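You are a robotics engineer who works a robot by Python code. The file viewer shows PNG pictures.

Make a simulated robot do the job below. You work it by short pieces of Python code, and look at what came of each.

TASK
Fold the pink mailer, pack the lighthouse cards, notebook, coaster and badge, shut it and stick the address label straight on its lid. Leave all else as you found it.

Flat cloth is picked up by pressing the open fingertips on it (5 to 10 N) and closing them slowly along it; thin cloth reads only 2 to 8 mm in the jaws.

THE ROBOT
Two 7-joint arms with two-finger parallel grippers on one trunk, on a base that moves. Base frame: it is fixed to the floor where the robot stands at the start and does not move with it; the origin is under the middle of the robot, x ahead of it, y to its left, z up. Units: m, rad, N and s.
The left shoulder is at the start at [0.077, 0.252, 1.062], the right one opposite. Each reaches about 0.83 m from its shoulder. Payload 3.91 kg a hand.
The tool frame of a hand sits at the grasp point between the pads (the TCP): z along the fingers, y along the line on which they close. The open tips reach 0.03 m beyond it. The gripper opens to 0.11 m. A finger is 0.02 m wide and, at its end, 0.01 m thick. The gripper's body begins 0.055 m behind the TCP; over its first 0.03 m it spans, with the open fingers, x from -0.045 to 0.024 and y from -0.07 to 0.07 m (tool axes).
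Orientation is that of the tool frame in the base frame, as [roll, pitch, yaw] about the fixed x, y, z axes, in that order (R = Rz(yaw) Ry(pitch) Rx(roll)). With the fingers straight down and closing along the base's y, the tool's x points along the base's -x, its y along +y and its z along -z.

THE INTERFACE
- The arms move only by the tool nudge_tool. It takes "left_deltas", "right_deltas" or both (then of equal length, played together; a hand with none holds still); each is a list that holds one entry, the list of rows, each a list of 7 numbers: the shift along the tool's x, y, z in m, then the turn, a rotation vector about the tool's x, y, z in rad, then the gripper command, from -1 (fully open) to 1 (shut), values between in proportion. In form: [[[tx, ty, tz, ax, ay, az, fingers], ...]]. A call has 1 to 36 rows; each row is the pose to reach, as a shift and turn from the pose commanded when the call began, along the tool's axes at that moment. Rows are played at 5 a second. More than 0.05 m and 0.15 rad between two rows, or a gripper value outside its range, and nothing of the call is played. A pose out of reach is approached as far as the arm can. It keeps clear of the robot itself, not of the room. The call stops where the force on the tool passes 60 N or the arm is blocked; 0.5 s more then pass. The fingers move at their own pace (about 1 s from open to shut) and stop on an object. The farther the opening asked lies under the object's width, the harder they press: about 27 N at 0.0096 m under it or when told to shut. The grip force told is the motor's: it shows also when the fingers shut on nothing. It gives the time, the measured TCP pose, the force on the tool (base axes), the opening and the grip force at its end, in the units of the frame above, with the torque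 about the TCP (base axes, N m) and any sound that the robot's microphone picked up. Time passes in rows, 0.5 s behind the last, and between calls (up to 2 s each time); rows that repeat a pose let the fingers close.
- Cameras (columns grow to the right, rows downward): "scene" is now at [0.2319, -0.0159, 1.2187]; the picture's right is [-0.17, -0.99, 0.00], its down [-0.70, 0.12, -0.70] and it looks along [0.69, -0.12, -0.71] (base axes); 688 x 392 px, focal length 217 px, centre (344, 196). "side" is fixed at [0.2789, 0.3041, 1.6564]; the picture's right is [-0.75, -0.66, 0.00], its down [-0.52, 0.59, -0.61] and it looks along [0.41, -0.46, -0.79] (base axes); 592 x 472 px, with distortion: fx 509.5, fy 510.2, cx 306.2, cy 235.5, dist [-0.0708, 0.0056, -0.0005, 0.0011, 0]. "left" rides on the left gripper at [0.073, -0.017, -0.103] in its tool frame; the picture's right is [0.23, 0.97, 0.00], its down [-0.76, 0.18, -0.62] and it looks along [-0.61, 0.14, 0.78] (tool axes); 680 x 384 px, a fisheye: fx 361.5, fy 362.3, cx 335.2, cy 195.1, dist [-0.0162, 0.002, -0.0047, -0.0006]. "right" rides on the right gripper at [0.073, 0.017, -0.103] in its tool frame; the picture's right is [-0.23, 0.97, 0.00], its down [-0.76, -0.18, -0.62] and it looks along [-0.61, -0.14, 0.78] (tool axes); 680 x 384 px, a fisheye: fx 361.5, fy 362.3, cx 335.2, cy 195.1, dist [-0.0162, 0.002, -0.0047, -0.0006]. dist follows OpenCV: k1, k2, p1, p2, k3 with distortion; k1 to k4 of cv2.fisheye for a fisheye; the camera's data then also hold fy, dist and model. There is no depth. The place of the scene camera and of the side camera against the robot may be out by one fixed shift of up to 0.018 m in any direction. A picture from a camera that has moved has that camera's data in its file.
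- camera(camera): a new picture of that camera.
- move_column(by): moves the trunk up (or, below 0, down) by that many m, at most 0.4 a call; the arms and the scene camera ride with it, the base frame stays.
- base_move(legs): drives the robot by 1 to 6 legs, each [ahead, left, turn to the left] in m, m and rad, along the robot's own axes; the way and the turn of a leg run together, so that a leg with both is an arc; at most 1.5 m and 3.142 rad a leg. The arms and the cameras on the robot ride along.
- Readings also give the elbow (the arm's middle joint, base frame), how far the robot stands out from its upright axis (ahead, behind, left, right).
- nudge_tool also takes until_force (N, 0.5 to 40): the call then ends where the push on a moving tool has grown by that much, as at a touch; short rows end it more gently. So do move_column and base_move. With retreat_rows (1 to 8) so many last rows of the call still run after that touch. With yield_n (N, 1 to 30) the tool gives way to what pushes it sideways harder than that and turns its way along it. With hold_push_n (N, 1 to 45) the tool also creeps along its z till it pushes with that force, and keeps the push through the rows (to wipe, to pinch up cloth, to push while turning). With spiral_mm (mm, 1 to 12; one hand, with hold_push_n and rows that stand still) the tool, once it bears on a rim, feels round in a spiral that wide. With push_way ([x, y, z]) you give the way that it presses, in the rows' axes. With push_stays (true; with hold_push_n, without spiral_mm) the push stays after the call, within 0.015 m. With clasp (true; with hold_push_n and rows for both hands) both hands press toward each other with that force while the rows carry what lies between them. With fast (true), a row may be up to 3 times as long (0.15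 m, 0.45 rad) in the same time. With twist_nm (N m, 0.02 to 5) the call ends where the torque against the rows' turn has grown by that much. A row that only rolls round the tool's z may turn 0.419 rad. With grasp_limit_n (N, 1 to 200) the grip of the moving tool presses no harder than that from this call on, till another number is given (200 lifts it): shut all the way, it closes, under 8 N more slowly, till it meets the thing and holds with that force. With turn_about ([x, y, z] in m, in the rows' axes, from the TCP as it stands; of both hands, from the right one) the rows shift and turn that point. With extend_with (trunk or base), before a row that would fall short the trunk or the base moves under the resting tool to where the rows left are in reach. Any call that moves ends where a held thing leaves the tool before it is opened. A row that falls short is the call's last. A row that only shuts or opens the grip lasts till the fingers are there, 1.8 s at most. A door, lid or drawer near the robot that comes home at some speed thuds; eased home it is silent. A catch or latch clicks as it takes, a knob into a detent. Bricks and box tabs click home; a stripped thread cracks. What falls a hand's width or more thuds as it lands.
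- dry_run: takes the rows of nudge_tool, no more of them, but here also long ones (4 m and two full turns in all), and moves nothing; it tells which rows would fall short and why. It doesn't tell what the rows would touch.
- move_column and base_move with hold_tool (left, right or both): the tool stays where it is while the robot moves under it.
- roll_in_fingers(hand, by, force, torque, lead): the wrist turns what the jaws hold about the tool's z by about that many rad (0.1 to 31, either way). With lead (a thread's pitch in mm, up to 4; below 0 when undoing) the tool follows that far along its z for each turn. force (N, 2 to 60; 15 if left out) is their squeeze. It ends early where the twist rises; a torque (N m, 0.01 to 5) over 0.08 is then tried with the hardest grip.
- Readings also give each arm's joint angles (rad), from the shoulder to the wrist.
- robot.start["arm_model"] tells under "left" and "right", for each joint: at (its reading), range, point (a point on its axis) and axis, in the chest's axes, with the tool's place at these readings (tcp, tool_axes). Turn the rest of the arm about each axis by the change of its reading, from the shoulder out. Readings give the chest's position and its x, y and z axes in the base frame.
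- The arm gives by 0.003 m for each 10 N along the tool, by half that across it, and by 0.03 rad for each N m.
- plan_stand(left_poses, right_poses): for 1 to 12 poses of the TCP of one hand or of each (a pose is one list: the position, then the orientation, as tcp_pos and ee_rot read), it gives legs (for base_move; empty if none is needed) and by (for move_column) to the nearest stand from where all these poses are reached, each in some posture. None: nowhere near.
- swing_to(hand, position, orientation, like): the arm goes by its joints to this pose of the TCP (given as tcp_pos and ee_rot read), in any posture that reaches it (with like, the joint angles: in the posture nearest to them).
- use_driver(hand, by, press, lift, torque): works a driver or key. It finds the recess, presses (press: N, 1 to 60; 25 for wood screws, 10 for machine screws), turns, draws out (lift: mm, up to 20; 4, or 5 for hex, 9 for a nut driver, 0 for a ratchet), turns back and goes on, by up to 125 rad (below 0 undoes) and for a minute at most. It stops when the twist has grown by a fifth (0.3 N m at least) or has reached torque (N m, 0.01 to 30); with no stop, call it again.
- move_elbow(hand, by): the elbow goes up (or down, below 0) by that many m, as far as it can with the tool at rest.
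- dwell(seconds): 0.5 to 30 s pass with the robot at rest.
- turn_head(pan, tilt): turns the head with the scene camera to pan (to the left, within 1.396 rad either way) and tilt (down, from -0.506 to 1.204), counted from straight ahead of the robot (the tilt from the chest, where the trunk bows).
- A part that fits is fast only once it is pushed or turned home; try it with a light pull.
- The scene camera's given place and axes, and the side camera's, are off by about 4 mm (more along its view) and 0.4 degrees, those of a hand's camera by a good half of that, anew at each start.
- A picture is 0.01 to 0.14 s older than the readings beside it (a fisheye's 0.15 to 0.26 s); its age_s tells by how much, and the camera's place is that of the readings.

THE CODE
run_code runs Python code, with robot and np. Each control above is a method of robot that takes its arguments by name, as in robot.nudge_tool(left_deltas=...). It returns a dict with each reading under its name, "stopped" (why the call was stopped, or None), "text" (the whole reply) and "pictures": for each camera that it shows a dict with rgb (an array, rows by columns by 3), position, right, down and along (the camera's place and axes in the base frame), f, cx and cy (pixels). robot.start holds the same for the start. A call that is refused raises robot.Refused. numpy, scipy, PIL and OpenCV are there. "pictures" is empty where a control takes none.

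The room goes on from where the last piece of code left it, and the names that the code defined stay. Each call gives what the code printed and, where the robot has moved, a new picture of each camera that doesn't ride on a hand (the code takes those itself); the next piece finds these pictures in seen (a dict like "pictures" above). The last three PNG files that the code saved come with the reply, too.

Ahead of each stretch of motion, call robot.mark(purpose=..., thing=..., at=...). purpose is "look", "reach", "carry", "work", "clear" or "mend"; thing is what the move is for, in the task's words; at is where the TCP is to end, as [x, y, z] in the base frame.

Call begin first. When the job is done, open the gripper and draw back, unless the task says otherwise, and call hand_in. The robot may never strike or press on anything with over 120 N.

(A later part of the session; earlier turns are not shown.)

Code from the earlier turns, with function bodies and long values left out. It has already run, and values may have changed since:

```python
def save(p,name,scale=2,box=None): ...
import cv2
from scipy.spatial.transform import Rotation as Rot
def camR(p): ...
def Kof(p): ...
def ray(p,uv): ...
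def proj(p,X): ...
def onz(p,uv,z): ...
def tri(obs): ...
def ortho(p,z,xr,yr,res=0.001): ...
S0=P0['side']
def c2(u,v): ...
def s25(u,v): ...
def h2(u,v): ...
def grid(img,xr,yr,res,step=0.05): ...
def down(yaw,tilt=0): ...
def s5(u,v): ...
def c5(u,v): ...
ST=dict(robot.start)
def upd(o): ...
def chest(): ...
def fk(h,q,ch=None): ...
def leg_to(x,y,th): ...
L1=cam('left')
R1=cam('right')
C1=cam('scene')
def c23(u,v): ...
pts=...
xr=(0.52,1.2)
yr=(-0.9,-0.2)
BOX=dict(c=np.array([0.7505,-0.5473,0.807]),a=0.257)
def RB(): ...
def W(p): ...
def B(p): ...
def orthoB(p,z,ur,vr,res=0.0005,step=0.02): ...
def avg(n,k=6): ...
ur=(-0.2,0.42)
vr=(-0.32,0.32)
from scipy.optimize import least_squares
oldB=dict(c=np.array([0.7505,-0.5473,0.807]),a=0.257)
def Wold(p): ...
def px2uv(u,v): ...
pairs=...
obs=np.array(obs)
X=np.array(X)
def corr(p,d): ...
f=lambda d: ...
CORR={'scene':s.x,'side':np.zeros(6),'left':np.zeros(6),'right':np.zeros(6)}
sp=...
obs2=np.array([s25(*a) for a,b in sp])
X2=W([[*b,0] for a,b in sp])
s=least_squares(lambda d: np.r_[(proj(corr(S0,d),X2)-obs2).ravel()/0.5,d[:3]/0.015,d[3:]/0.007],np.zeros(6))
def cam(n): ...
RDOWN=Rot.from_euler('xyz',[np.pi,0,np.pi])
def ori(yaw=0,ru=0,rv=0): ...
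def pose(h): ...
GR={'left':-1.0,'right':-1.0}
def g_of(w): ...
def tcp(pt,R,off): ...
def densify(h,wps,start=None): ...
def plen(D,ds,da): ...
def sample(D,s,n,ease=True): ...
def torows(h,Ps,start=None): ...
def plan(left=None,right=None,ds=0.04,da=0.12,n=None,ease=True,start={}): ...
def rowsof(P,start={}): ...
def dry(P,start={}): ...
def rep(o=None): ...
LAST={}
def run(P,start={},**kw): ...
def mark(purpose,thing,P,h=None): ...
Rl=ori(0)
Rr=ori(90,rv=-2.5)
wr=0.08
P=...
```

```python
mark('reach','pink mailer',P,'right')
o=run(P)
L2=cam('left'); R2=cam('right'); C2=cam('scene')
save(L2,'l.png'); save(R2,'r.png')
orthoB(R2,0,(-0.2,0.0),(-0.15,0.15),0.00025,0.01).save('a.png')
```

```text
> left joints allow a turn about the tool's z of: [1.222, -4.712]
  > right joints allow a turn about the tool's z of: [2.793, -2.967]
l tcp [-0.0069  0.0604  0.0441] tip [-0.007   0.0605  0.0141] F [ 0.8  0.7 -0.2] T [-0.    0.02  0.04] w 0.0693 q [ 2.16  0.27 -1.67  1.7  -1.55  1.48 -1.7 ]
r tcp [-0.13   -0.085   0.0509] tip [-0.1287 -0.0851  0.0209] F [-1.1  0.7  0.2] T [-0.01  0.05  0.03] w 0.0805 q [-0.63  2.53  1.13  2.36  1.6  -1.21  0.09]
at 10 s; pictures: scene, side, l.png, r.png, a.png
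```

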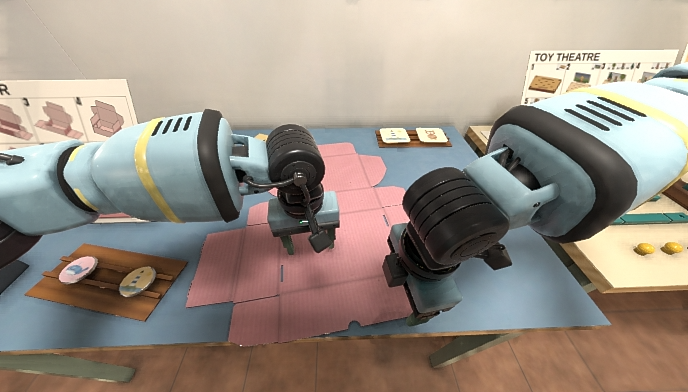

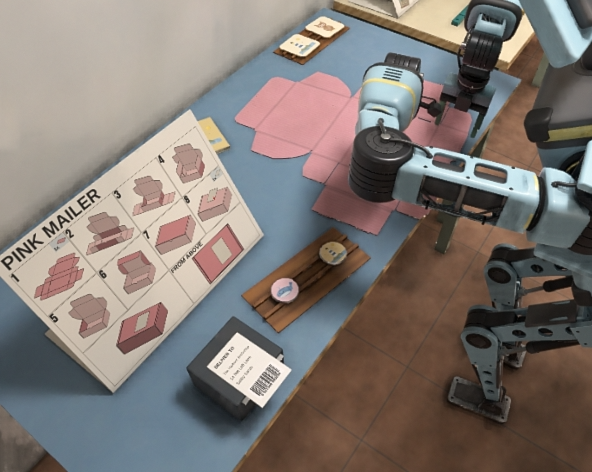

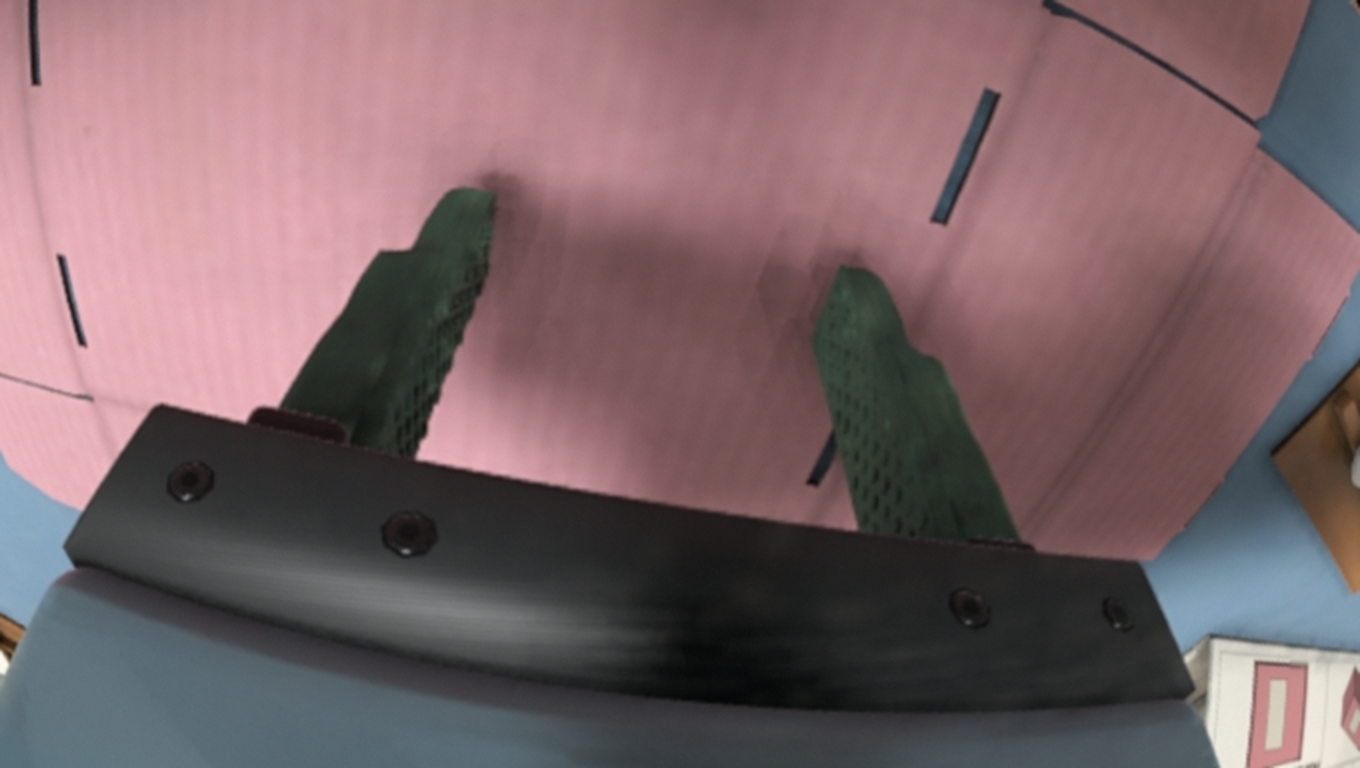

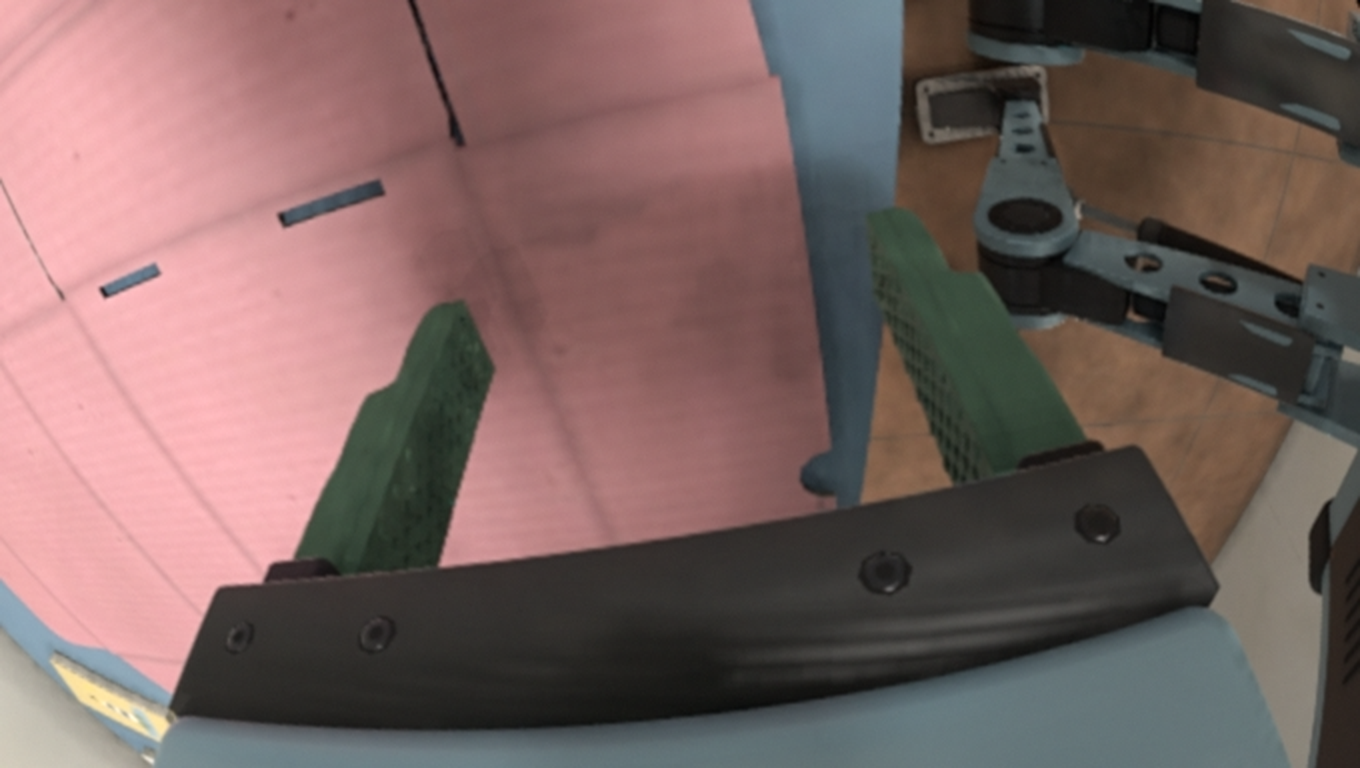

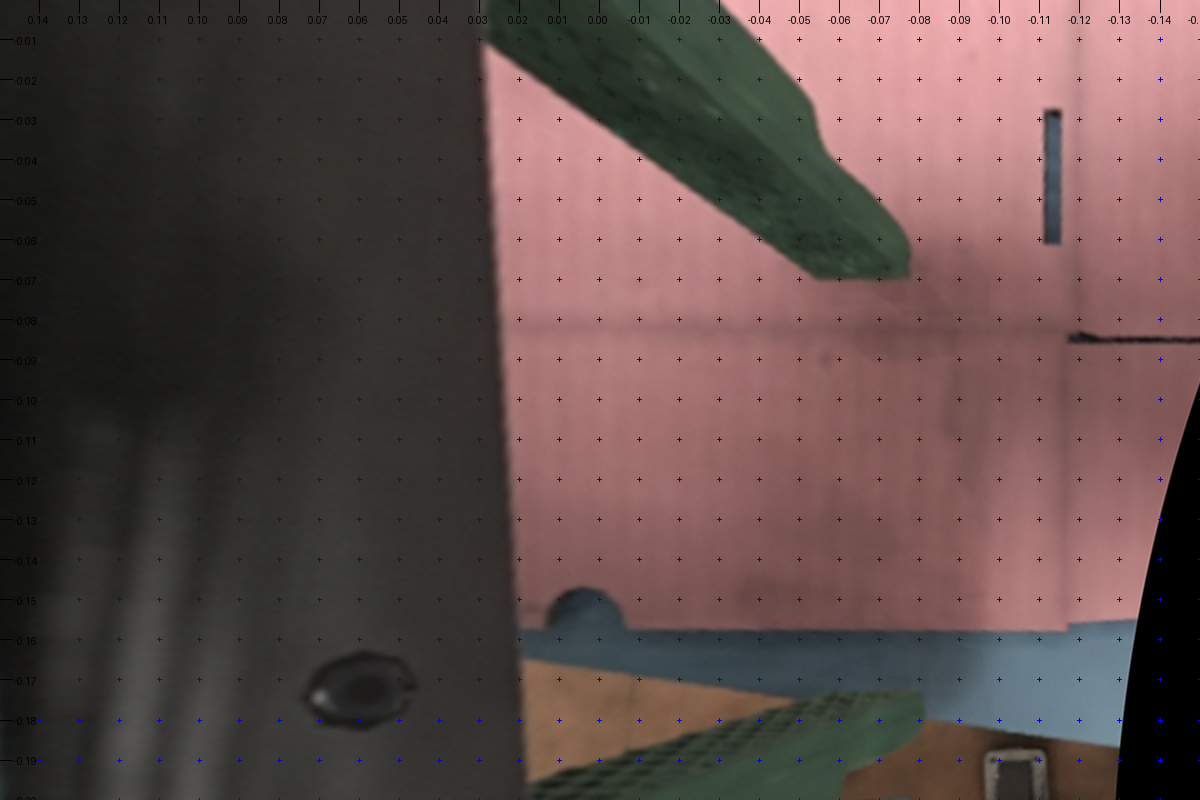

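```python
TP={}
TP['L1']=(np.array([0.7655,-0.4131,1.0613]),Rot.from_euler('xyz',[3.141,0,-2.902]));TP['R1']=(np.array([0.71,-0.8497,1.0444]),Rot.from_euler('xyz',[-3.14,0.001,-2.903]))
TP['L2']=pose('left');TP['R2']=pose('right')
names=['s1','s2','sv','slu','slv','wu','wv','fu']; m0=np.array([0.028,0.061,0.119,0.084,0.122,0.078,0.284,0.158])
def M(m,k):
    s1,s2,sv,slu,slv,wu,wv,fu=m; kind,a,b=k
    return {'s1':(a*s1,b*sv),'s2':(a*s2,b*sv),'slit':(a*slu,b*slv),'wing':(a*wu,b*wv),'fw':(a*fu,b*slv)}[kind]
OB=[('L2',('s2',-1,1),(992,91)),('L2',('s1',-1,1),(940,222)),('L2',('s2',1,1),(813,484)),('L2',('s1',-1,-1),(36,84)),('L2',('s1',1,-1),(61,256)),('L2',('s2',1,-1),(83,345)),('L2',('slit',1,-1),(93,399)),('L2',('wing',1,1),(1157,558)),('L2',('slit',-1,1),(1044,4)),
('R2',('s2',-1,-1),(381,187)),('R2',('s1',-1,-1),(281,220)),('R2',('s1',1,-1),(157,270)),('R2',('s2',1,-1),(102,292)),('R2',('slit',-1,-1),(461,147)),('R2',('slit',1,-1),(63,298)),('R2',('fw',-1,-1),(779,76)),
('L1',('s2',1,1),(654,79)),('L1',('s1',1,1),(668,15)),('L1',('s2',1,-1),(225,32)),('L1',('slit',1,1),(652,124)),('L1',('slit',1,-1),(219,73)),('L1',('wing',1,-1),(35,65)),('L1',('wing',1,1),(942,183)),
('R1',('s2',-1,-1),(1008,116)),('R1',('s1',-1,-1),(1011,175)),('R1',('s2',-1,1),(1312,93)),('R1',('s1',-1,1),(1308,141)),('R1',('s1',1,1),(1297,213)),('R1',('s2',1,1),(1291,255)),('R1',('wing',-1,-1),(691,142)),('R1',('wing',1,-1),(750,383)),('R1',('slit',-1,-1),(995,73)),('R1',('slit',-1,1),(1318,59)),('R1',('slit',1,1),(1286,284))]
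FT=[('L2',.0693,1,-1,(497,194)),('L2',.0693,1,1,(838,268)),('L2',.0693,-1,1,(812,340)),('L1',.11,1,-1,(399,180)),('L1',.11,-1,-1,(396,262)),('L1',.11,1,1,(922,291)),('L1',.11,-1,1,(892,356)),
('R2',.0805,1,-1,(463,300)),('R2',.0805,-1,-1,(494,370)),('R2',.0805,1,1,(866,212)),('R1',.1102,1,-1,(416,313)),('R1',.1102,-1,-1,(447,375)),('R1',.1102,1,1,(923,205)),('R1',.1102,-1,1,(926,282))]
IM=dict(L1=L1,R1=R1,L2=L2,R2=R2)
def res(x):
    d={'L':x[0:6],'R':x[6:12]}; bx=x[12:16]; m=x[16:24]; fw,fz,wz=x[24:27]; r=[]
    for im,k,px in OB:
        Xw=bx[:3]+Rot.from_euler('z',bx[3]).apply([*M(m,k),wz if k[0]=='wing' else 0])
        r+=list((proj(corr(IM[im],d[im[0]]),Xw)[0]-h2(*px))/0.6)
    for im,w,sx,sy,px in FT:
        p,R=TP[im]; r+=list((proj(corr(IM[im],d[im[0]]),p+R.apply([sx*fw,sy*w/2,fz]))[0]-h2(*px))/1.0)
    for k in 'LR': r+=list(d[k][:3]/0.0025)+list(d[k][3:]/0.004)
    r+=list((m-m0)/0.005)+[(fw-0.01)/0.002,(fz-0.03)/0.002,wz/0.003]
    return np.array(r)
s=least_squares(res,np.r_[np.zeros(12),BOX['c'],BOX['a'],m0,0.01,0.03,0])
print(s.x[:6],s.x[6:12]); print(s.x[12:16],BOX); print(dict(zip(names,s.x[16:24].round(4))),s.x[24:]); print(s.fun[:2*len(OB)+2*len(FT)].round(1))
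```

```text
[ 0.0014  0.0023  0.0057  0.0056 -0.0024  0.0075] [ 0.0012 -0.0019  0.001   0.0067 -0.0041  0.0082]
[ 0.752  -0.5424  0.8022  0.2443] {'c': array([ 0.7513, -0.5466,  0.807 ]), 'a': 0.257}
{'s1': np.float64(0.0271), 's2': np.float64(0.0609), 'sv': np.float64(0.1194), 'slu': np.float64(0.0848), 'slv': np.float64(0.1235), 'wu': np.float64(0.0766), 'wv': np.float64(0.2851), 'fu': np.float64(0.1594)} [0.0091 0.0286 0.0008]
[ 0.9  0.5 -0.3 -1.1  1.7 -0.6  2.1 -0.9  1.  -1.3  0.6  0.  -0.6  0.2 -1.5  0.5 -0.2 -0.6 -0.3 -0.5 -1.2  0.4  0.  -1.3 -1.4  1.2 -1.1 -0.8 -1.   1.5 -0.2
 -1.  -0.9 -0.3 -0.4 -0.1 -0.7  0.4 -0.8  0.1 -0.6 -0.1 -0.7 -1.3  1.3  0.3  0.6 -0.3  0.1 -0.8  0.2  0.8 -0.3  0.4  0.2  0.6 -1.5  0.7  0.5 -0.3 -0.3 -0.6
  3.3  0.  -0.   0.3  0.5 -0.4 -0.   0.5 -0.5 -2.3 -1.5 -2.5 -1.2  3.9 -1.   2.5  1.5  0.8  0.7  2.1  7.1 -4.1  6.5 -5.5 -4.2 -1.7 -1.8  3.7 -1.2  4.3 -2.2
  2.7 -1.3  2.1]
at 10 s; pictures: none, as the robot has not moved
```

```python
L2b=cam('left'); R2b=cam('right')
for a,b in((L2,L2b),(R2,R2b)):
    print(a['position'],b['position'],a['age_s'],b['age_s'],np.abs(a['rgb'].astype(int)-b['rgb']).mean())
save(R2b,'r.png'); 
orthoB(R2b,0,(-0.2,0.1),(-0.2,0.1),0.00025,0.01).save('a.png')
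orthoB(L2b,0,(-0.12,0.16),(-0.16,0.3),0.00033,0.01).save('b.png')
```

```text
[ 0.6632 -0.5244  0.9541] [ 0.6632 -0.5244  0.9541] 0.202 0.202 3.3335146037581698
[ 0.6461 -0.7365  0.9604] [ 0.6461 -0.7365  0.9604] 0.233 0.233 6.320449091094771
at 10 s; pictures: r.png, a.png, b.png
```

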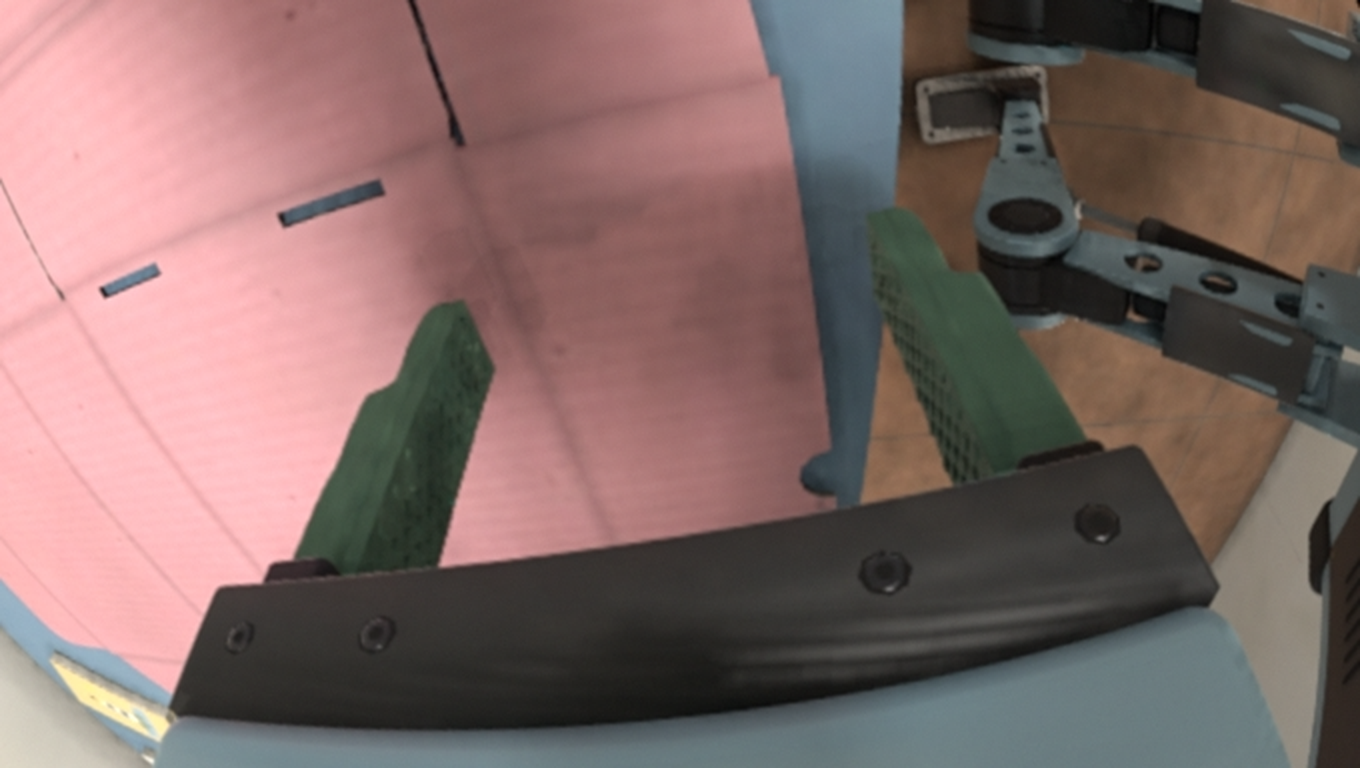

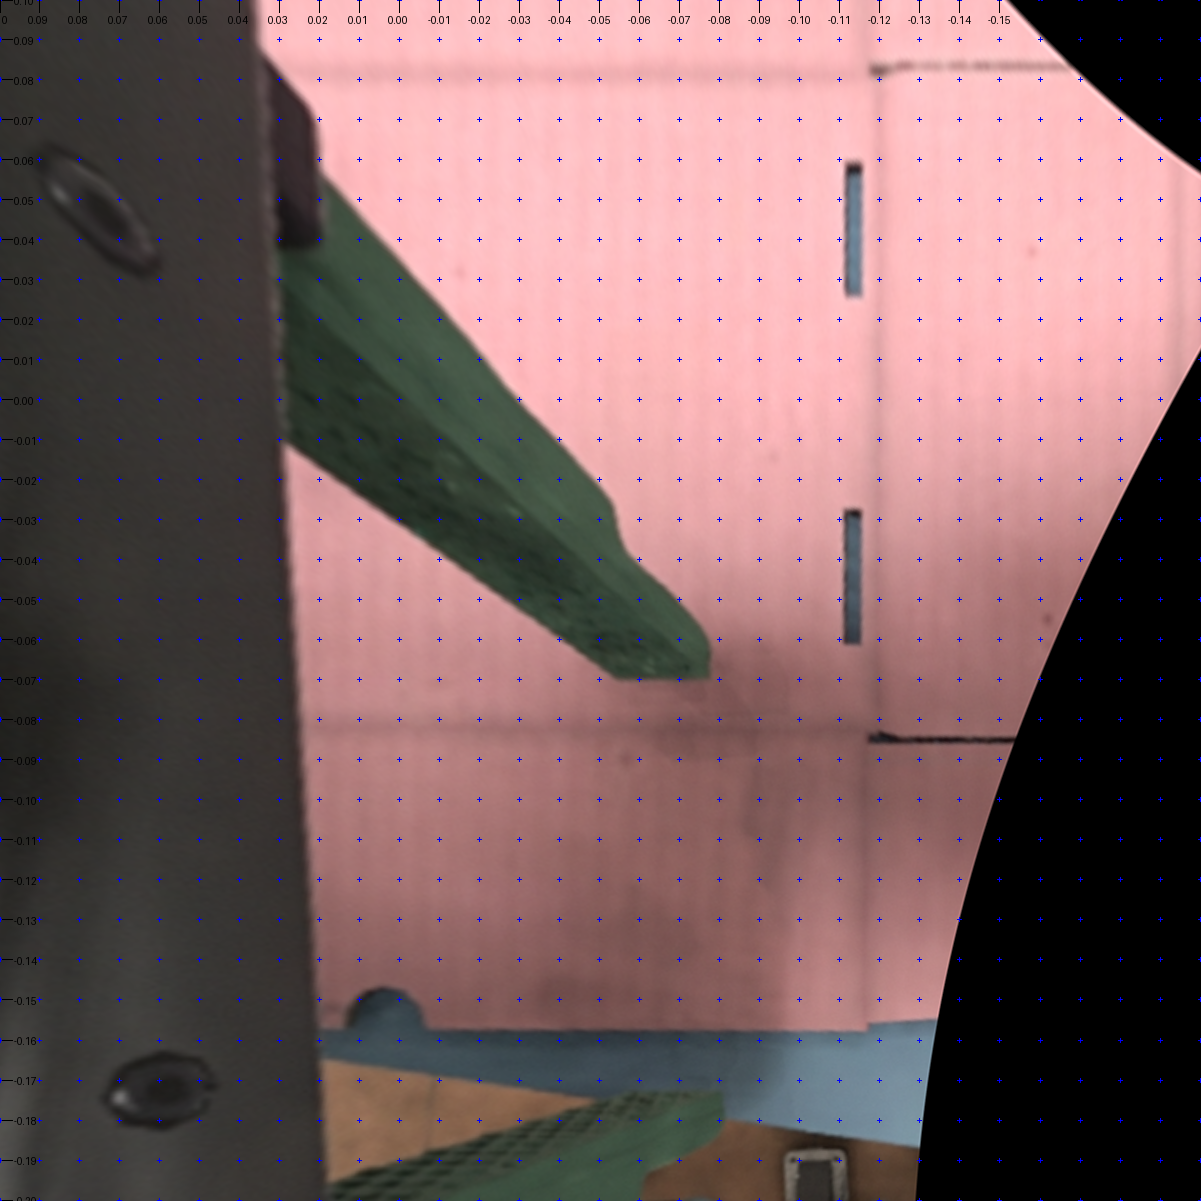

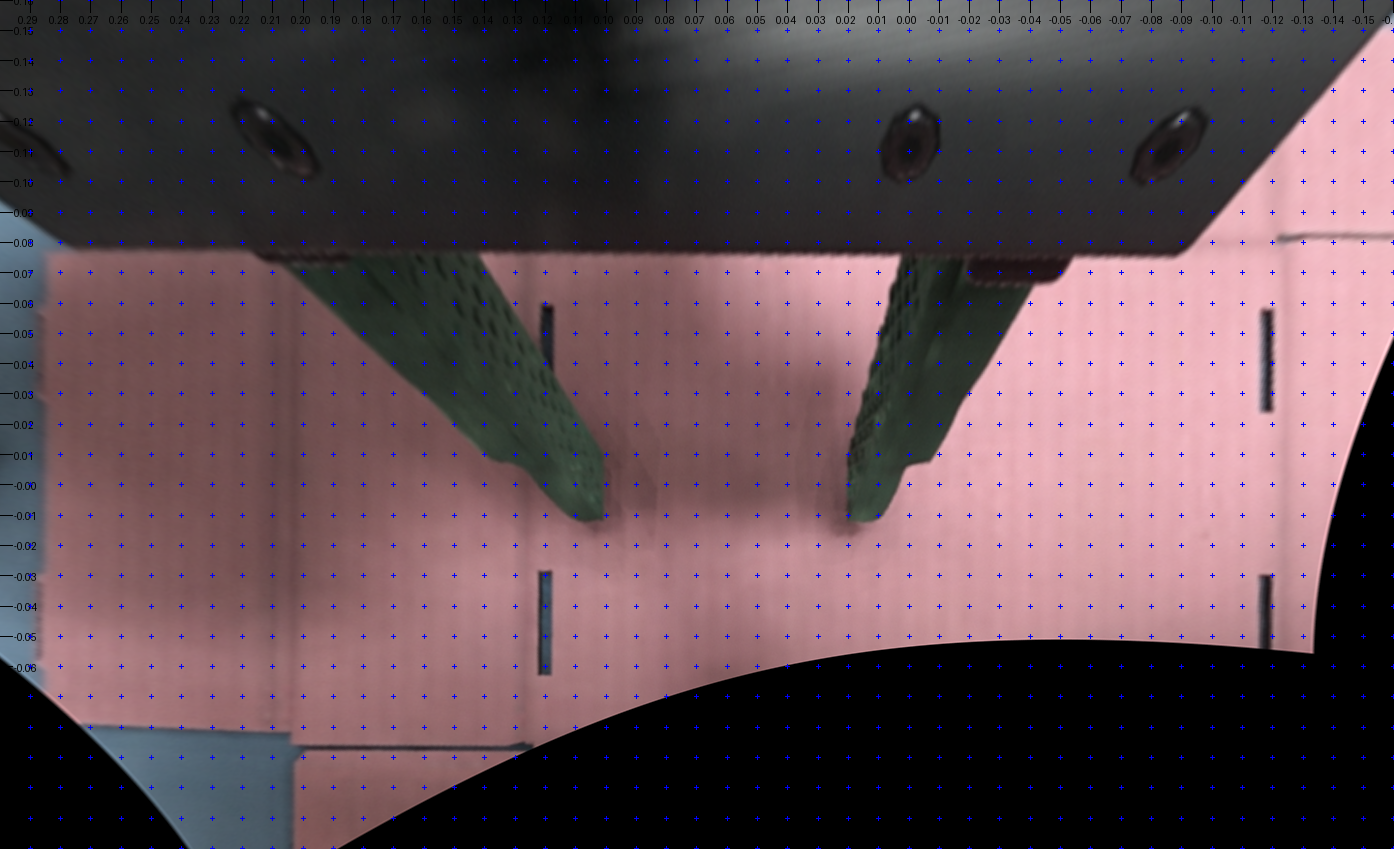

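```python
def hold(h,F,n=8,stay=True,**kw):
    o=upd(robot.nudge_tool(**{h+'_deltas':[[[0,0,0,0,0,0,GR[h]]]*n]},hold_push_n=F,push_stays=stay,**kw)); rep(o); return o
robot.mark(purpose='work',thing='pink mailer',at=list(map(float,W([-0.007,0.06,0.03]))))
o=hold('left',15,8)
```

```text
> left joints allow a turn about the tool's z of: [1.222, -4.712]
l tcp [-0.0064  0.0596  0.026 ] tip [-0.0064  0.0596 -0.004 ] F [-0.8  3.1 12.1] T [-0.01  0.    0.  ] w 0.0694 q [ 2.13  0.27 -1.69  1.7  -1.59  1.45 -1.7 ]
r tcp [-0.1299 -0.0864  0.0517] tip [-0.1286 -0.0865  0.0217] F [ 0.3 -0.2 -1.3] T [-0.03  0.02  0.01] w 0.0805 q [-0.63  2.53  1.13  2.36  1.6  -1.21  0.09]
at 11 s; pictures: scene, side
```

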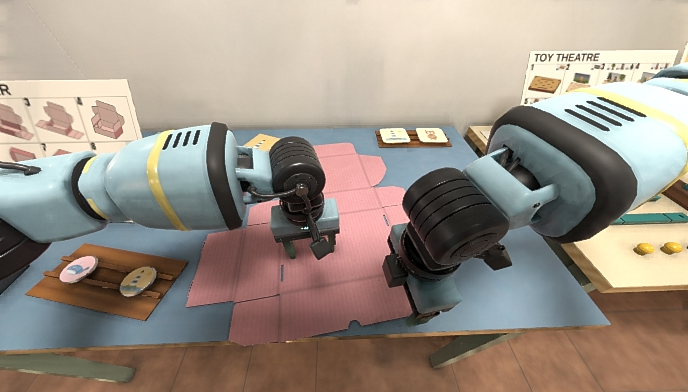

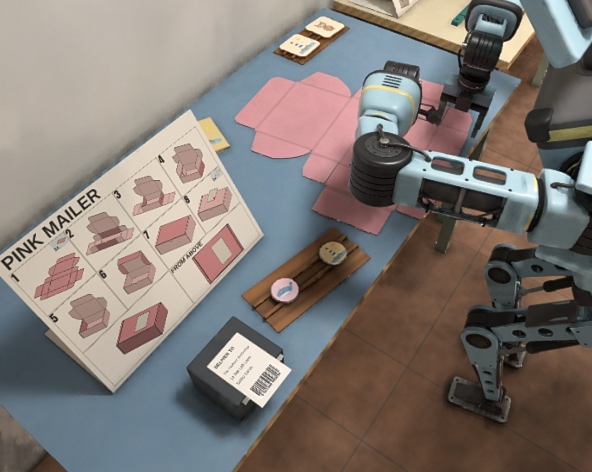

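```python
def res(x):
    d={'L':x[0:6],'R':x[6:12]}; bx=x[12:16]; m=x[16:24]; wz=x[24]; r=[]
    for im,k,px in OB:
        Xw=bx[:3]+Rot.from_euler('z',bx[3]).apply([*M(m,k),wz if k[0]=='wing' else 0])
        r+=list((proj(corr(IM[im],d[im[0]]),Xw)[0]-h2(*px))/0.6)
    for k in 'LR': r+=list(d[k][:3]/0.002)+list(d[k][3:]/0.004)
    r+=list((m-m0)/0.005)+[wz/0.003,(bx[2]-0.8033)/0.0005]
    return np.array(r)
s=least_squares(res,np.r_[np.zeros(12),BOX['c'],BOX['a'],m0,0])
print(s.x[:6],s.x[6:12]); print(s.x[12:16],BOX); print(dict(zip(names,s.x[16:24].round(4))),s.x[24:]); print(s.fun[:2*len(OB)].round(1))
dL,dR=s.x[:6],s.x[6:12]; bxfit=s.x[12:16].copy()
for im,w,sx,sy,px in FT:
    p,R=TP[im]; c=corr(IM[im],dL if im[0]=='L' else dR); d=R.inv().apply(ray(c,h2(*px))[0]); o_=R.inv().apply(c['position']-p)
    print(im,w/2,sx,sy,o_+d*(0.03-o_[2])/d[2])
```

```text
[0.0025 0.0009 0.0033 0.0057 0.0005 0.0025] [ 0.0021 -0.0024 -0.0006  0.0034 -0.0016  0.0021]
[ 0.7496 -0.5424  0.8035  0.2517] {'c': array([ 0.7513, -0.5466,  0.807 ]), 'a': 0.257}
{'s1': np.float64(0.0272), 's2': np.float64(0.0608), 'sv': np.float64(0.1196), 'slu': np.float64(0.0848), 'slv': np.float64(0.1237), 'wu': np.float64(0.0765), 'wv': np.float64(0.2844), 'fu': np.float64(0.1591)} [0.0011]
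[ 0.2  0.9 -0.6 -1.   1.6 -0.1  1.2  0.2  0.5 -0.1  0.2  0.7 -1.   0.8 -1.8  1.2 -0.6 -0.4  0.5 -0.2 -0.   0.5  0.9 -1.1 -0.3  1.2 -0.3 -0.7 -0.1  1.4 -0.1
 -0.7 -0.1 -0.7  0.3 -0.3 -0.6  0.4  0.  -0.3 -0.5 -0.1 -0.1 -1.   1.4 -0.4 -0.7 -0.2 -1.2 -0.9  0.4  0.7 -0.1  0.2  0.3  0.7 -1.4  0.6  0.1  0.1 -0.5 -0.7
  1.9  0.1  0.3  0.2  0.6 -0.5]
L2 0.03465 1 -1 [ 0.0108 -0.0343  0.03  ]
L2 0.03465 1 1 [0.01   0.0369 0.03  ]
L2 0.03465 -1 1 [-0.0086  0.0376  0.03  ]
L1 0.055 1 -1 [ 0.0122 -0.0546  0.03  ]
L1 0.055 -1 -1 [-0.0068 -0.0545  0.03  ]
L1 0.055 1 1 [0.0113 0.0563 0.03  ]
L1 0.055 -1 1 [-0.0064  0.0564  0.03  ]
R2 0.04025 1 -1 [ 0.0071 -0.0441  0.03  ]
R2 0.04025 -1 -1 [-0.0125 -0.0443  0.03  ]
R2 0.04025 1 1 [0.0078 0.0435 0.03  ]
R1 0.0551 1 -1 [ 0.0096 -0.0537  0.03  ]
R1 0.0551 -1 -1 [-0.0083 -0.0536  0.03  ]
R1 0.0551 1 1 [0.01  0.058 0.03 ]
R1 0.0551 -1 1 [-0.0087  0.0577  0.03  ]
at 11 s; pictures: none, as the robot has not moved
```

```python
R3=cam('right'); L3=cam('left')
save(R3,'r.png'); save(L3,'l.png')
TP['L3']=pose('left');TP['R3']=pose('right')
```

```text
at 11 s; pictures: r.png, l.png
```

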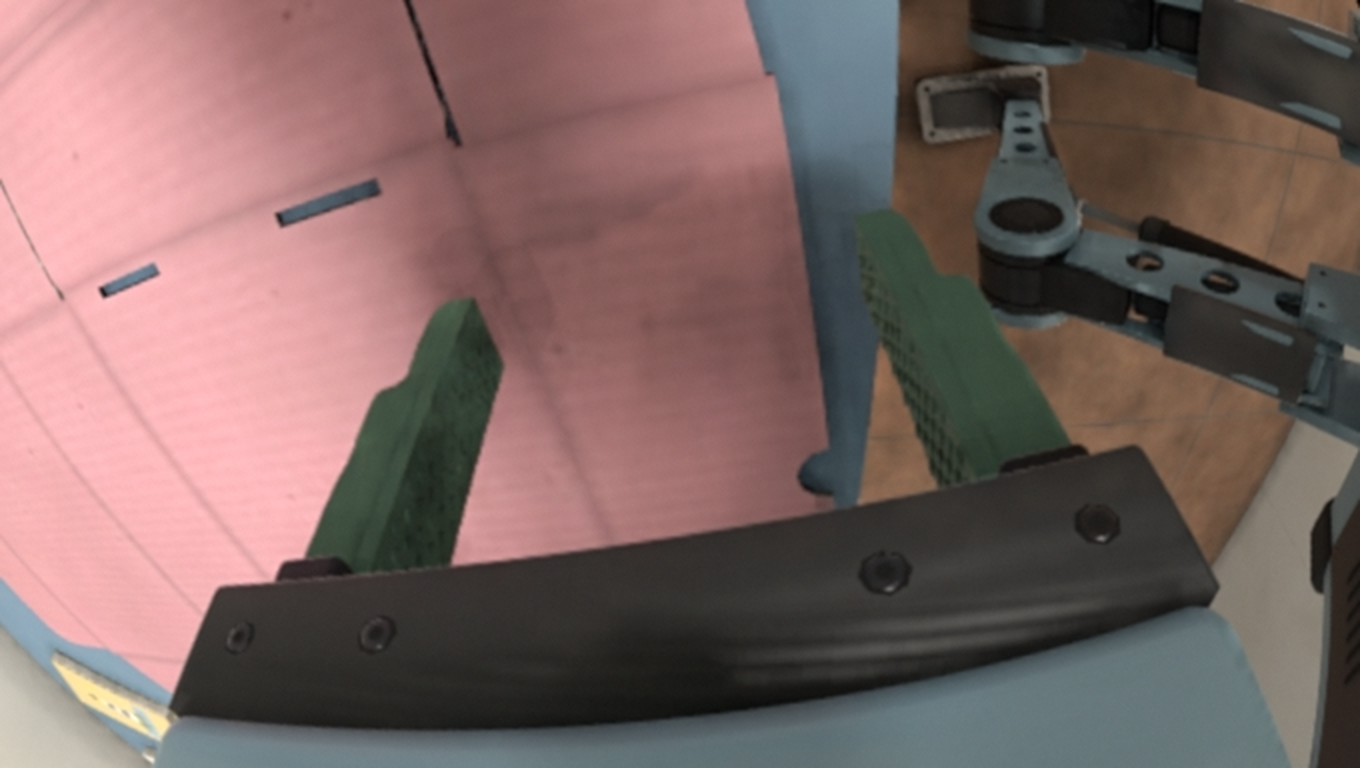

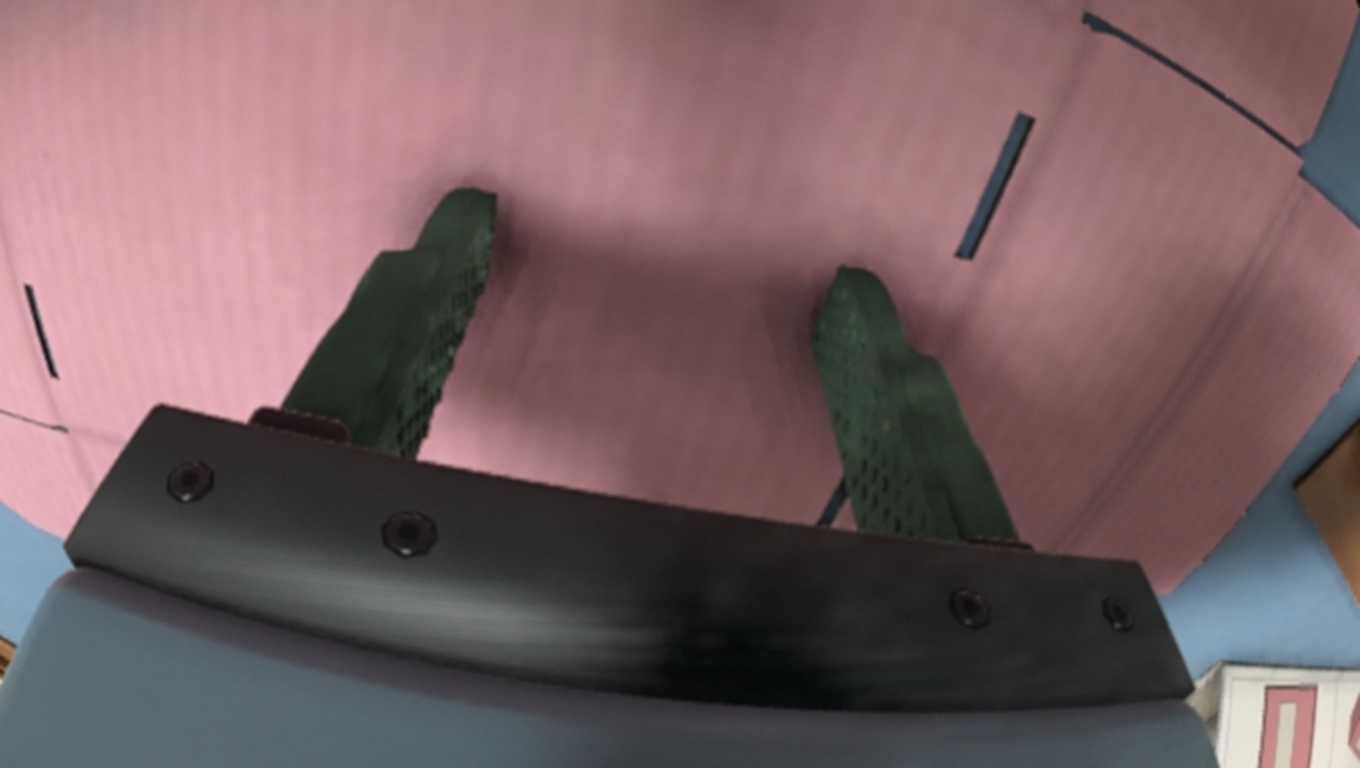

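```python
IM.update(L3=L3,R3=R3)
OB=[o_ for o_ in OB if o_[0] not in('R2','L2')]+[('R3',('s2',-1,-1),(377,186)),('R3',('s1',-1,-1),(278,220)),('R3',('s1',1,-1),(156,270)),('R3',('s2',1,-1),(101,292)),('R3',('slit',-1,-1),(458,146)),('R3',('slit',1,-1),(62,298)),('R3',('fw',-1,-1),(775,73)),
('L3',('s2',-1,1),(1026,115)),('L3',('s1',-1,1),(964,258)),('L3',('s1',1,-1),(28,285)),('L3',('s2',1,-1),(55,378)),('L3',('slit',1,-1),(68,430)),('L3',('wing',1,1),(1166,595)),('L3',('slit',-1,1),(1084,16))]
s=least_squares(res,np.r_[np.zeros(12),BOX['c'],BOX['a'],m0,0])
print(s.x[:6],s.x[6:12]); print(s.x[12:16],BOX); print(dict(zip(names,s.x[16:24].round(4))),s.x[24:]); print(s.fun[:2*len(OB)].round(1))
dL,dR=s.x[:6],s.x[6:12]; bxfit=s.x[12:16].copy()
FT=[f for f in FT if f[0]!='R2']+[('R3',.0805,1,-1,(473,298)),('R3',.0805,-1,-1,(504,368)),('R3',.0805,1,1,(855,216))]
for im,w,sx,sy,px in FT:
    p,R=TP[im]; c=corr(IM[im],dL if im[0]=='L' else dR); d=R.inv().apply(ray(c,h2(*px))[0]); o_=R.inv().apply(c['position']-p)
    print(im,w/2,sx,sy,o_+d*(0.03-o_[2])/d[2])
```

```text
[0.0022 0.0031 0.0039 0.0081 0.0028 0.0003] [ 0.0014 -0.0027 -0.0012  0.0012 -0.0017  0.0033]
[ 0.7506 -0.5421  0.8034  0.253 ] {'c': array([ 0.7513, -0.5466,  0.807 ]), 'a': 0.257}
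{'s1': np.float64(0.0273), 's2': np.float64(0.0614), 'sv': np.float64(0.12), 'slu': np.float64(0.0857), 'slv': np.float64(0.1241), 'wu': np.float64(0.078), 'wv': np.float64(0.2848), 'fu': np.float64(0.1608)} [0.0002]
[ 0.1 -0.8  0.7 -0.9 -0.8 -0.4  0.1  0.2 -0.8 -0.3  0.7 -1.3  0.   0.4 -1.   0.1 -1.5 -0.2  0.5  0.2 -0.1  0.1  0.3  0.6 -1.4  0.8  0.  -1.   0.5  0.5  1.4
 -0.1  0.4 -0.7  0.5 -0.   0.9  0.  -0.   0.2  0.5 -1.5 -0.4  0.9 -0.6 -0.8 -0.1  1.3 -0.   0.1 -0.3  0.5 -0.4 -1.   0.8 -0.1  0.5 -0.3 -0.5  2.1  1.1  0.
 -0.5  0.8]
L2 0.03465 1 -1 [ 0.0086 -0.034   0.03  ]
L2 0.03465 1 1 [0.008  0.0376 0.03  ]
L2 0.03465 -1 1 [-0.0106  0.0382  0.03  ]
L1 0.055 1 -1 [ 0.0099 -0.0545  0.03  ]
L1 0.055 -1 -1 [-0.0091 -0.0543  0.03  ]
L1 0.055 1 1 [0.0093 0.057  0.03  ]
L1 0.055 -1 1 [-0.0084  0.0572  0.03  ]
R1 0.0551 1 -1 [ 0.0099 -0.0545  0.03  ]
R1 0.0551 -1 -1 [-0.0081 -0.0544  0.03  ]
R1 0.0551 1 1 [0.0102 0.0576 0.03  ]
R1 0.0551 -1 1 [-0.0085  0.0573  0.03  ]
R3 0.04025 1 -1 [ 0.0057 -0.0407  0.03  ]
R3 0.04025 -1 -1 [-0.014  -0.0408  0.03  ]
R3 0.04025 1 1 [0.006  0.0426 0.03  ]
at 11 s; pictures: none, as the robot has not moved
```

```python
for k in ['L1','L2','L3','R1','R2','R3']:
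    p,R=TP[k]; c=IM[k]; print(k,R.inv().apply(c['position']-p),R.inv().apply(c['along']),R.inv().apply(c['right']))
print(ST['text'])
for h in('left','right'):
    p,R,pts=fk(h,ST[h+'_joint angles']); print(p-pose(h)[0])
```

```text
L1 [ 0.0739 -0.0165 -0.1011] [-0.6075  0.1415  0.7816] [0.2273 0.9739 0.0003]
L2 [ 0.0729 -0.0163 -0.1029] [-0.6062  0.1415  0.7825] [0.2278 0.9737 0.0003]
L3 [ 0.0749 -0.0154 -0.1031] [-0.6068  0.1422  0.782 ] [0.2283 0.9736 0.    ]
R1 [ 0.0745  0.0179 -0.1028] [-0.6066 -0.1402  0.7825] [-0.2274  0.9737 -0.0018]
R2 [ 0.0722  0.0158 -0.1031] [-0.6078 -0.1416  0.7814] [-0.2282  0.9736 -0.0009]
R3 [ 0.0705  0.0179 -0.1035] [-0.6064 -0.1425  0.7823] [-0.228   0.9737  0.0007]
time_s: 11.3
left_tcp_pos: [0.73, -0.4905, 0.833]
left_ee_rot: [-3.141, 0.0, -2.888]
left_contact_force: [-1.6, 2.8, 12.1]
left_mean force: [-0.87, 1.4, 8.72]
left_still pressing with: 15
left_wrist_torque: [-0.01, 0.0, 0.0]
left_width: 0.0694
left_gripper_force: 0.1
left_joint angles: [2.133, 0.272, -1.691, 1.695, -1.587, 1.452, -1.703]
left_elbow: [0.5857, -0.2219, 1.0594]
right_tcp_pos: [0.6477, -0.6631, 0.8587]
right_ee_rot: [-3.098, -0.003, -1.31]
right_contact_force: [0.3, -0.1, -1.3]
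right_mean force: [-0.04, 0.05, 0.19]
right_wrist_torque: [-0.03, 0.01, 0.01]
right_width: 0.0805
right_gripper_force: 0.0
right_joint angles: [-0.632, 2.529, 1.129, 2.363, 1.595, -1.21, 0.093]
right_elbow: [0.7071, -0.9437, 1.1561]
left joints allow a turn about the tool's z of: [1.222, -4.712]
trunk travel left (down, up): [-0.325, 0.189]
robot x, y, heading: [0.2686, -0.6214, 0.234]
stands out: [0.524, 0.312, 0.373, 0.494]
chest position: [0.3252, -0.6041, 1.0746]
chest axes: [[0.8227, 0.2005, -0.5319], [-0.237, 0.9715, -0.0003], [0.5167, 0.1263, 0.8468]]
head pan, tilt: [-0.169, 0.791]
[-0.0002  0.001   0.0009]
[-0.0004  0.0011  0.0014]
at 11 s; pictures: none, as the robot has not moved
```

```python
CORR['left']=dL*0.8; CORR['right']=dR
BOX=dict(c=np.array([0.7506,-0.5424,0.8033]),a=0.253)
Xn=W(np.c_[(Rot.from_euler('z',-oldB['a']).apply(X-oldB['c'])[:,:2]-[0.001,0.0005])*[1.012,1.005],np.zeros(len(X))])
s=least_squares(lambda d: np.r_[(proj(corr(C1,d),Xn)-obs).ravel()/0.3,d[:3]/0.015,d[3:]/0.007],np.zeros(6)); CORR['scene']=s.x; print(s.x)
X2=W([[b[0]*1.005,b[1]*1.003,0] for a,b in sp])
s=least_squares(lambda d: np.r_[(proj(corr(S0,d),X2)-obs2).ravel()/0.5,d[:3]/0.015,d[3:]/0.007],np.zeros(6)); CORR['side']=s.x; print(s.x)
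def fpt(h,off): 
    p,R=pose(h); return B(p+R.apply(off))
Rr=ori(90,rv=-2.5); offF=[0,wr/2,0.03]
print(fpt('right',offF))
P=plan(right=[(tcp(W([-0.1645,-0.088,0.004]),Rr,offF),Rr)],n=2,ease=False)
P['right']+=[(tcp(W([-0.1645,-0.088,z]),Rr,offF),Rr,GR['right']) for z in(0.002,0.0005,-0.001,-0.002,-0.003,-0.004,-0.005)]
mark('reach','pink mailer',P)
o=run(P,until_force=2.0); print(fpt('right',offF))
```

```text
[-0.0066  0.0049  0.0099 -0.0062 -0.0007  0.0005]
[-0.0048  0.0076  0.0021  0.0006  0.0019  0.0002]
[-0.1685 -0.0915  0.0237]
STOPPED: stopped in row 9 (right hand): the force on the tool changed by as much as was asked; the commanded pose now lies on the row's line, as far along as the tool got
  > right joints allow a turn about the tool's z of: [2.793, -3.142]
  > stopped in row 9 (right hand): the force on the tool changed by as much as was asked; the commanded pose now lies on the row's line, as far along as the tool got
l tcp [-0.007   0.0553  0.0297] tip [-0.007   0.0553 -0.0003] F [-0.9  2.3 13.8] T [-0.    0.03 -0.02] w 0.0694 q [ 2.14  0.27 -1.69  1.7  -1.58  1.46 -1.7 ]
r tcp [-0.1272 -0.0864  0.0306] tip [-0.1258 -0.0862  0.0006] F [-0.4  0.  -0.5] T [-0.01 -0.03  0.03] w 0.0805 q [-0.73  2.53  1.14  2.34  1.5  -1.22  0.12]
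[-0.1657 -0.0862 -0.0012]
at 14 s; pictures: scene, side
```

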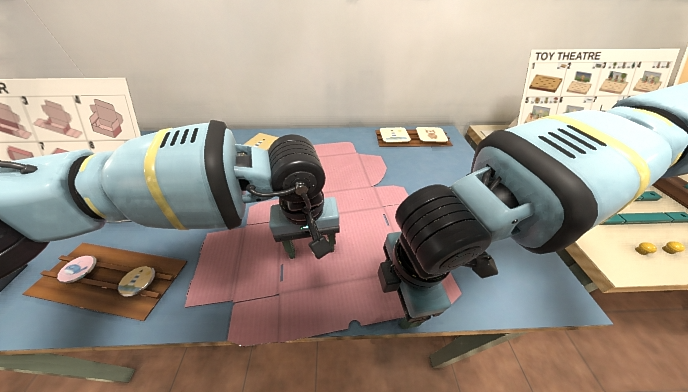

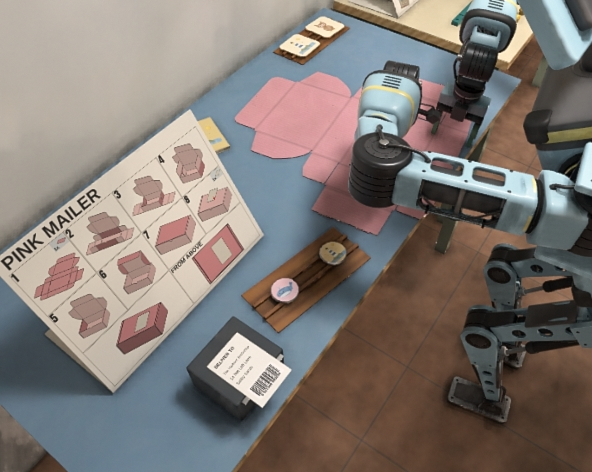

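```python
def rel(h,ds,g=None):
    p,R=pose(h); return {h:[(p+RB().apply(np.array(d,float)),R,GR[h] if g is None else g) for d in ds]}
P=rel('right',[(0.0015*i,0,-0.0003) for i in range(1,8)])
mark('work','pink mailer',P)
o=run(P,until_force=3.0); print(fpt('right',offF))
R4=cam('right'); save(R4,'r.png',4,(300,40,520,240))
```

```text
STOPPED: stopped in row 2 (right hand): the force on the tool changed by as much as was asked; the commanded pose now lies on the row's line, as far along as the tool got
  > right joints allow a turn about the tool's z of: [2.793, -3.142]
  > stopped in row 2 (right hand): the force on the tool changed by as much as was asked; the commanded pose now lies on the row's line, as far along as the tool got
l tcp [-0.007   0.0553  0.0297] tip [-0.007   0.0553 -0.0003] F [-2.5  2.4 16.1] T [ 0.01  0.05 -0.04] w 0.0694 q [ 2.14  0.27 -1.69  1.7  -1.58  1.46 -1.7 ]
r tcp [-0.1271 -0.0863  0.0305] tip [-0.1257 -0.0862  0.0005] F [0.3 1.  0.5] T [0.05 0.07 0.  ] w 0.0802 q [-0.73  2.53  1.14  2.34  1.5  -1.22  0.12]
[-0.1656 -0.0861 -0.0013]
at 15 s; pictures: scene, side, r.png
```

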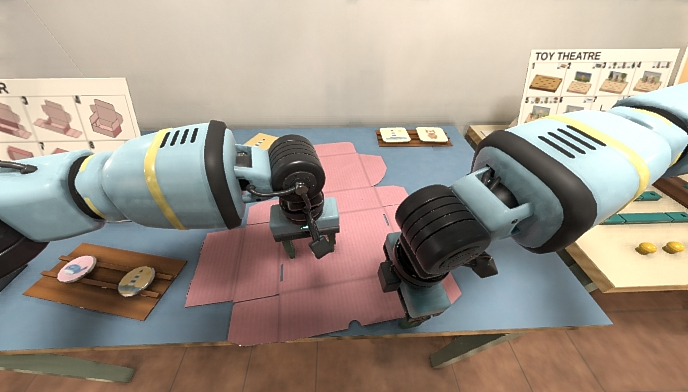

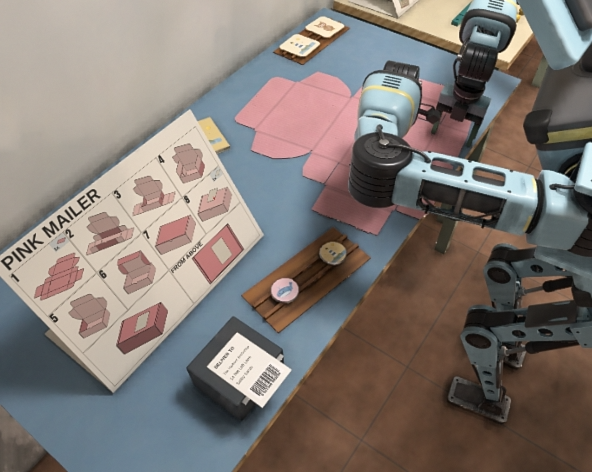

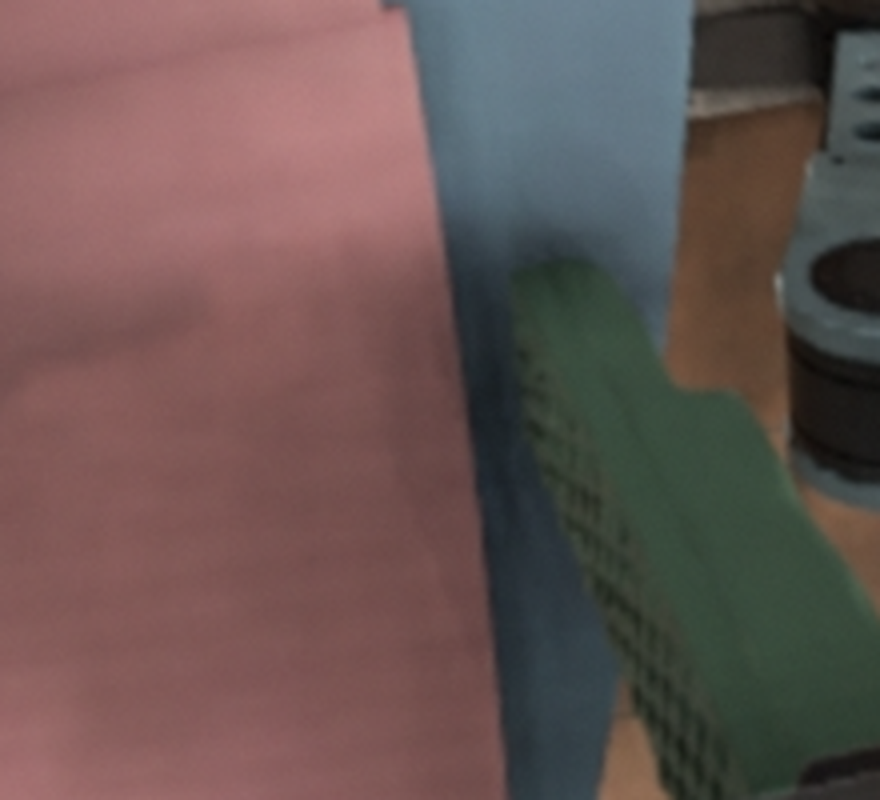

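```python
P=rel('right',[(0.0025,0,0.0003),(0.005,0,0.0003),(0.0068,0,0.0003),(0.0068,0,0.0003),(0.0068,0,0.0003)])
o=run(P); print(fpt('right',offF), ST.get('right_mean force'), ST.get('left_mean force'))
R4=cam('right'); save(R4,'r.png',4,(300,40,520,240))
```

```text
> right joints allow a turn about the tool's z of: [2.793, -2.967]
l tcp [-0.007   0.0553  0.0297] tip [-0.007   0.0553 -0.0003] F [-1.5  1.9 14.4] T [ 0.03  0.05 -0.07] w 0.0694 q [ 2.14  0.27 -1.69  1.7  -1.58  1.46 -1.7 ]
r tcp [-0.1202 -0.0862  0.0279] tip [-0.1189 -0.086  -0.0021] F [-0.8  1.8  1.1] T [ 0.02  0.11 -0.06] w 0.0804 q [-0.73  2.53  1.14  2.32  1.51 -1.22  0.1 ]
[-0.1589 -0.0859 -0.0037] [-1.2, -0.03, 1.08] [-1.71, 1.99, 14.54]
at 16 s; pictures: scene, side, r.png
```

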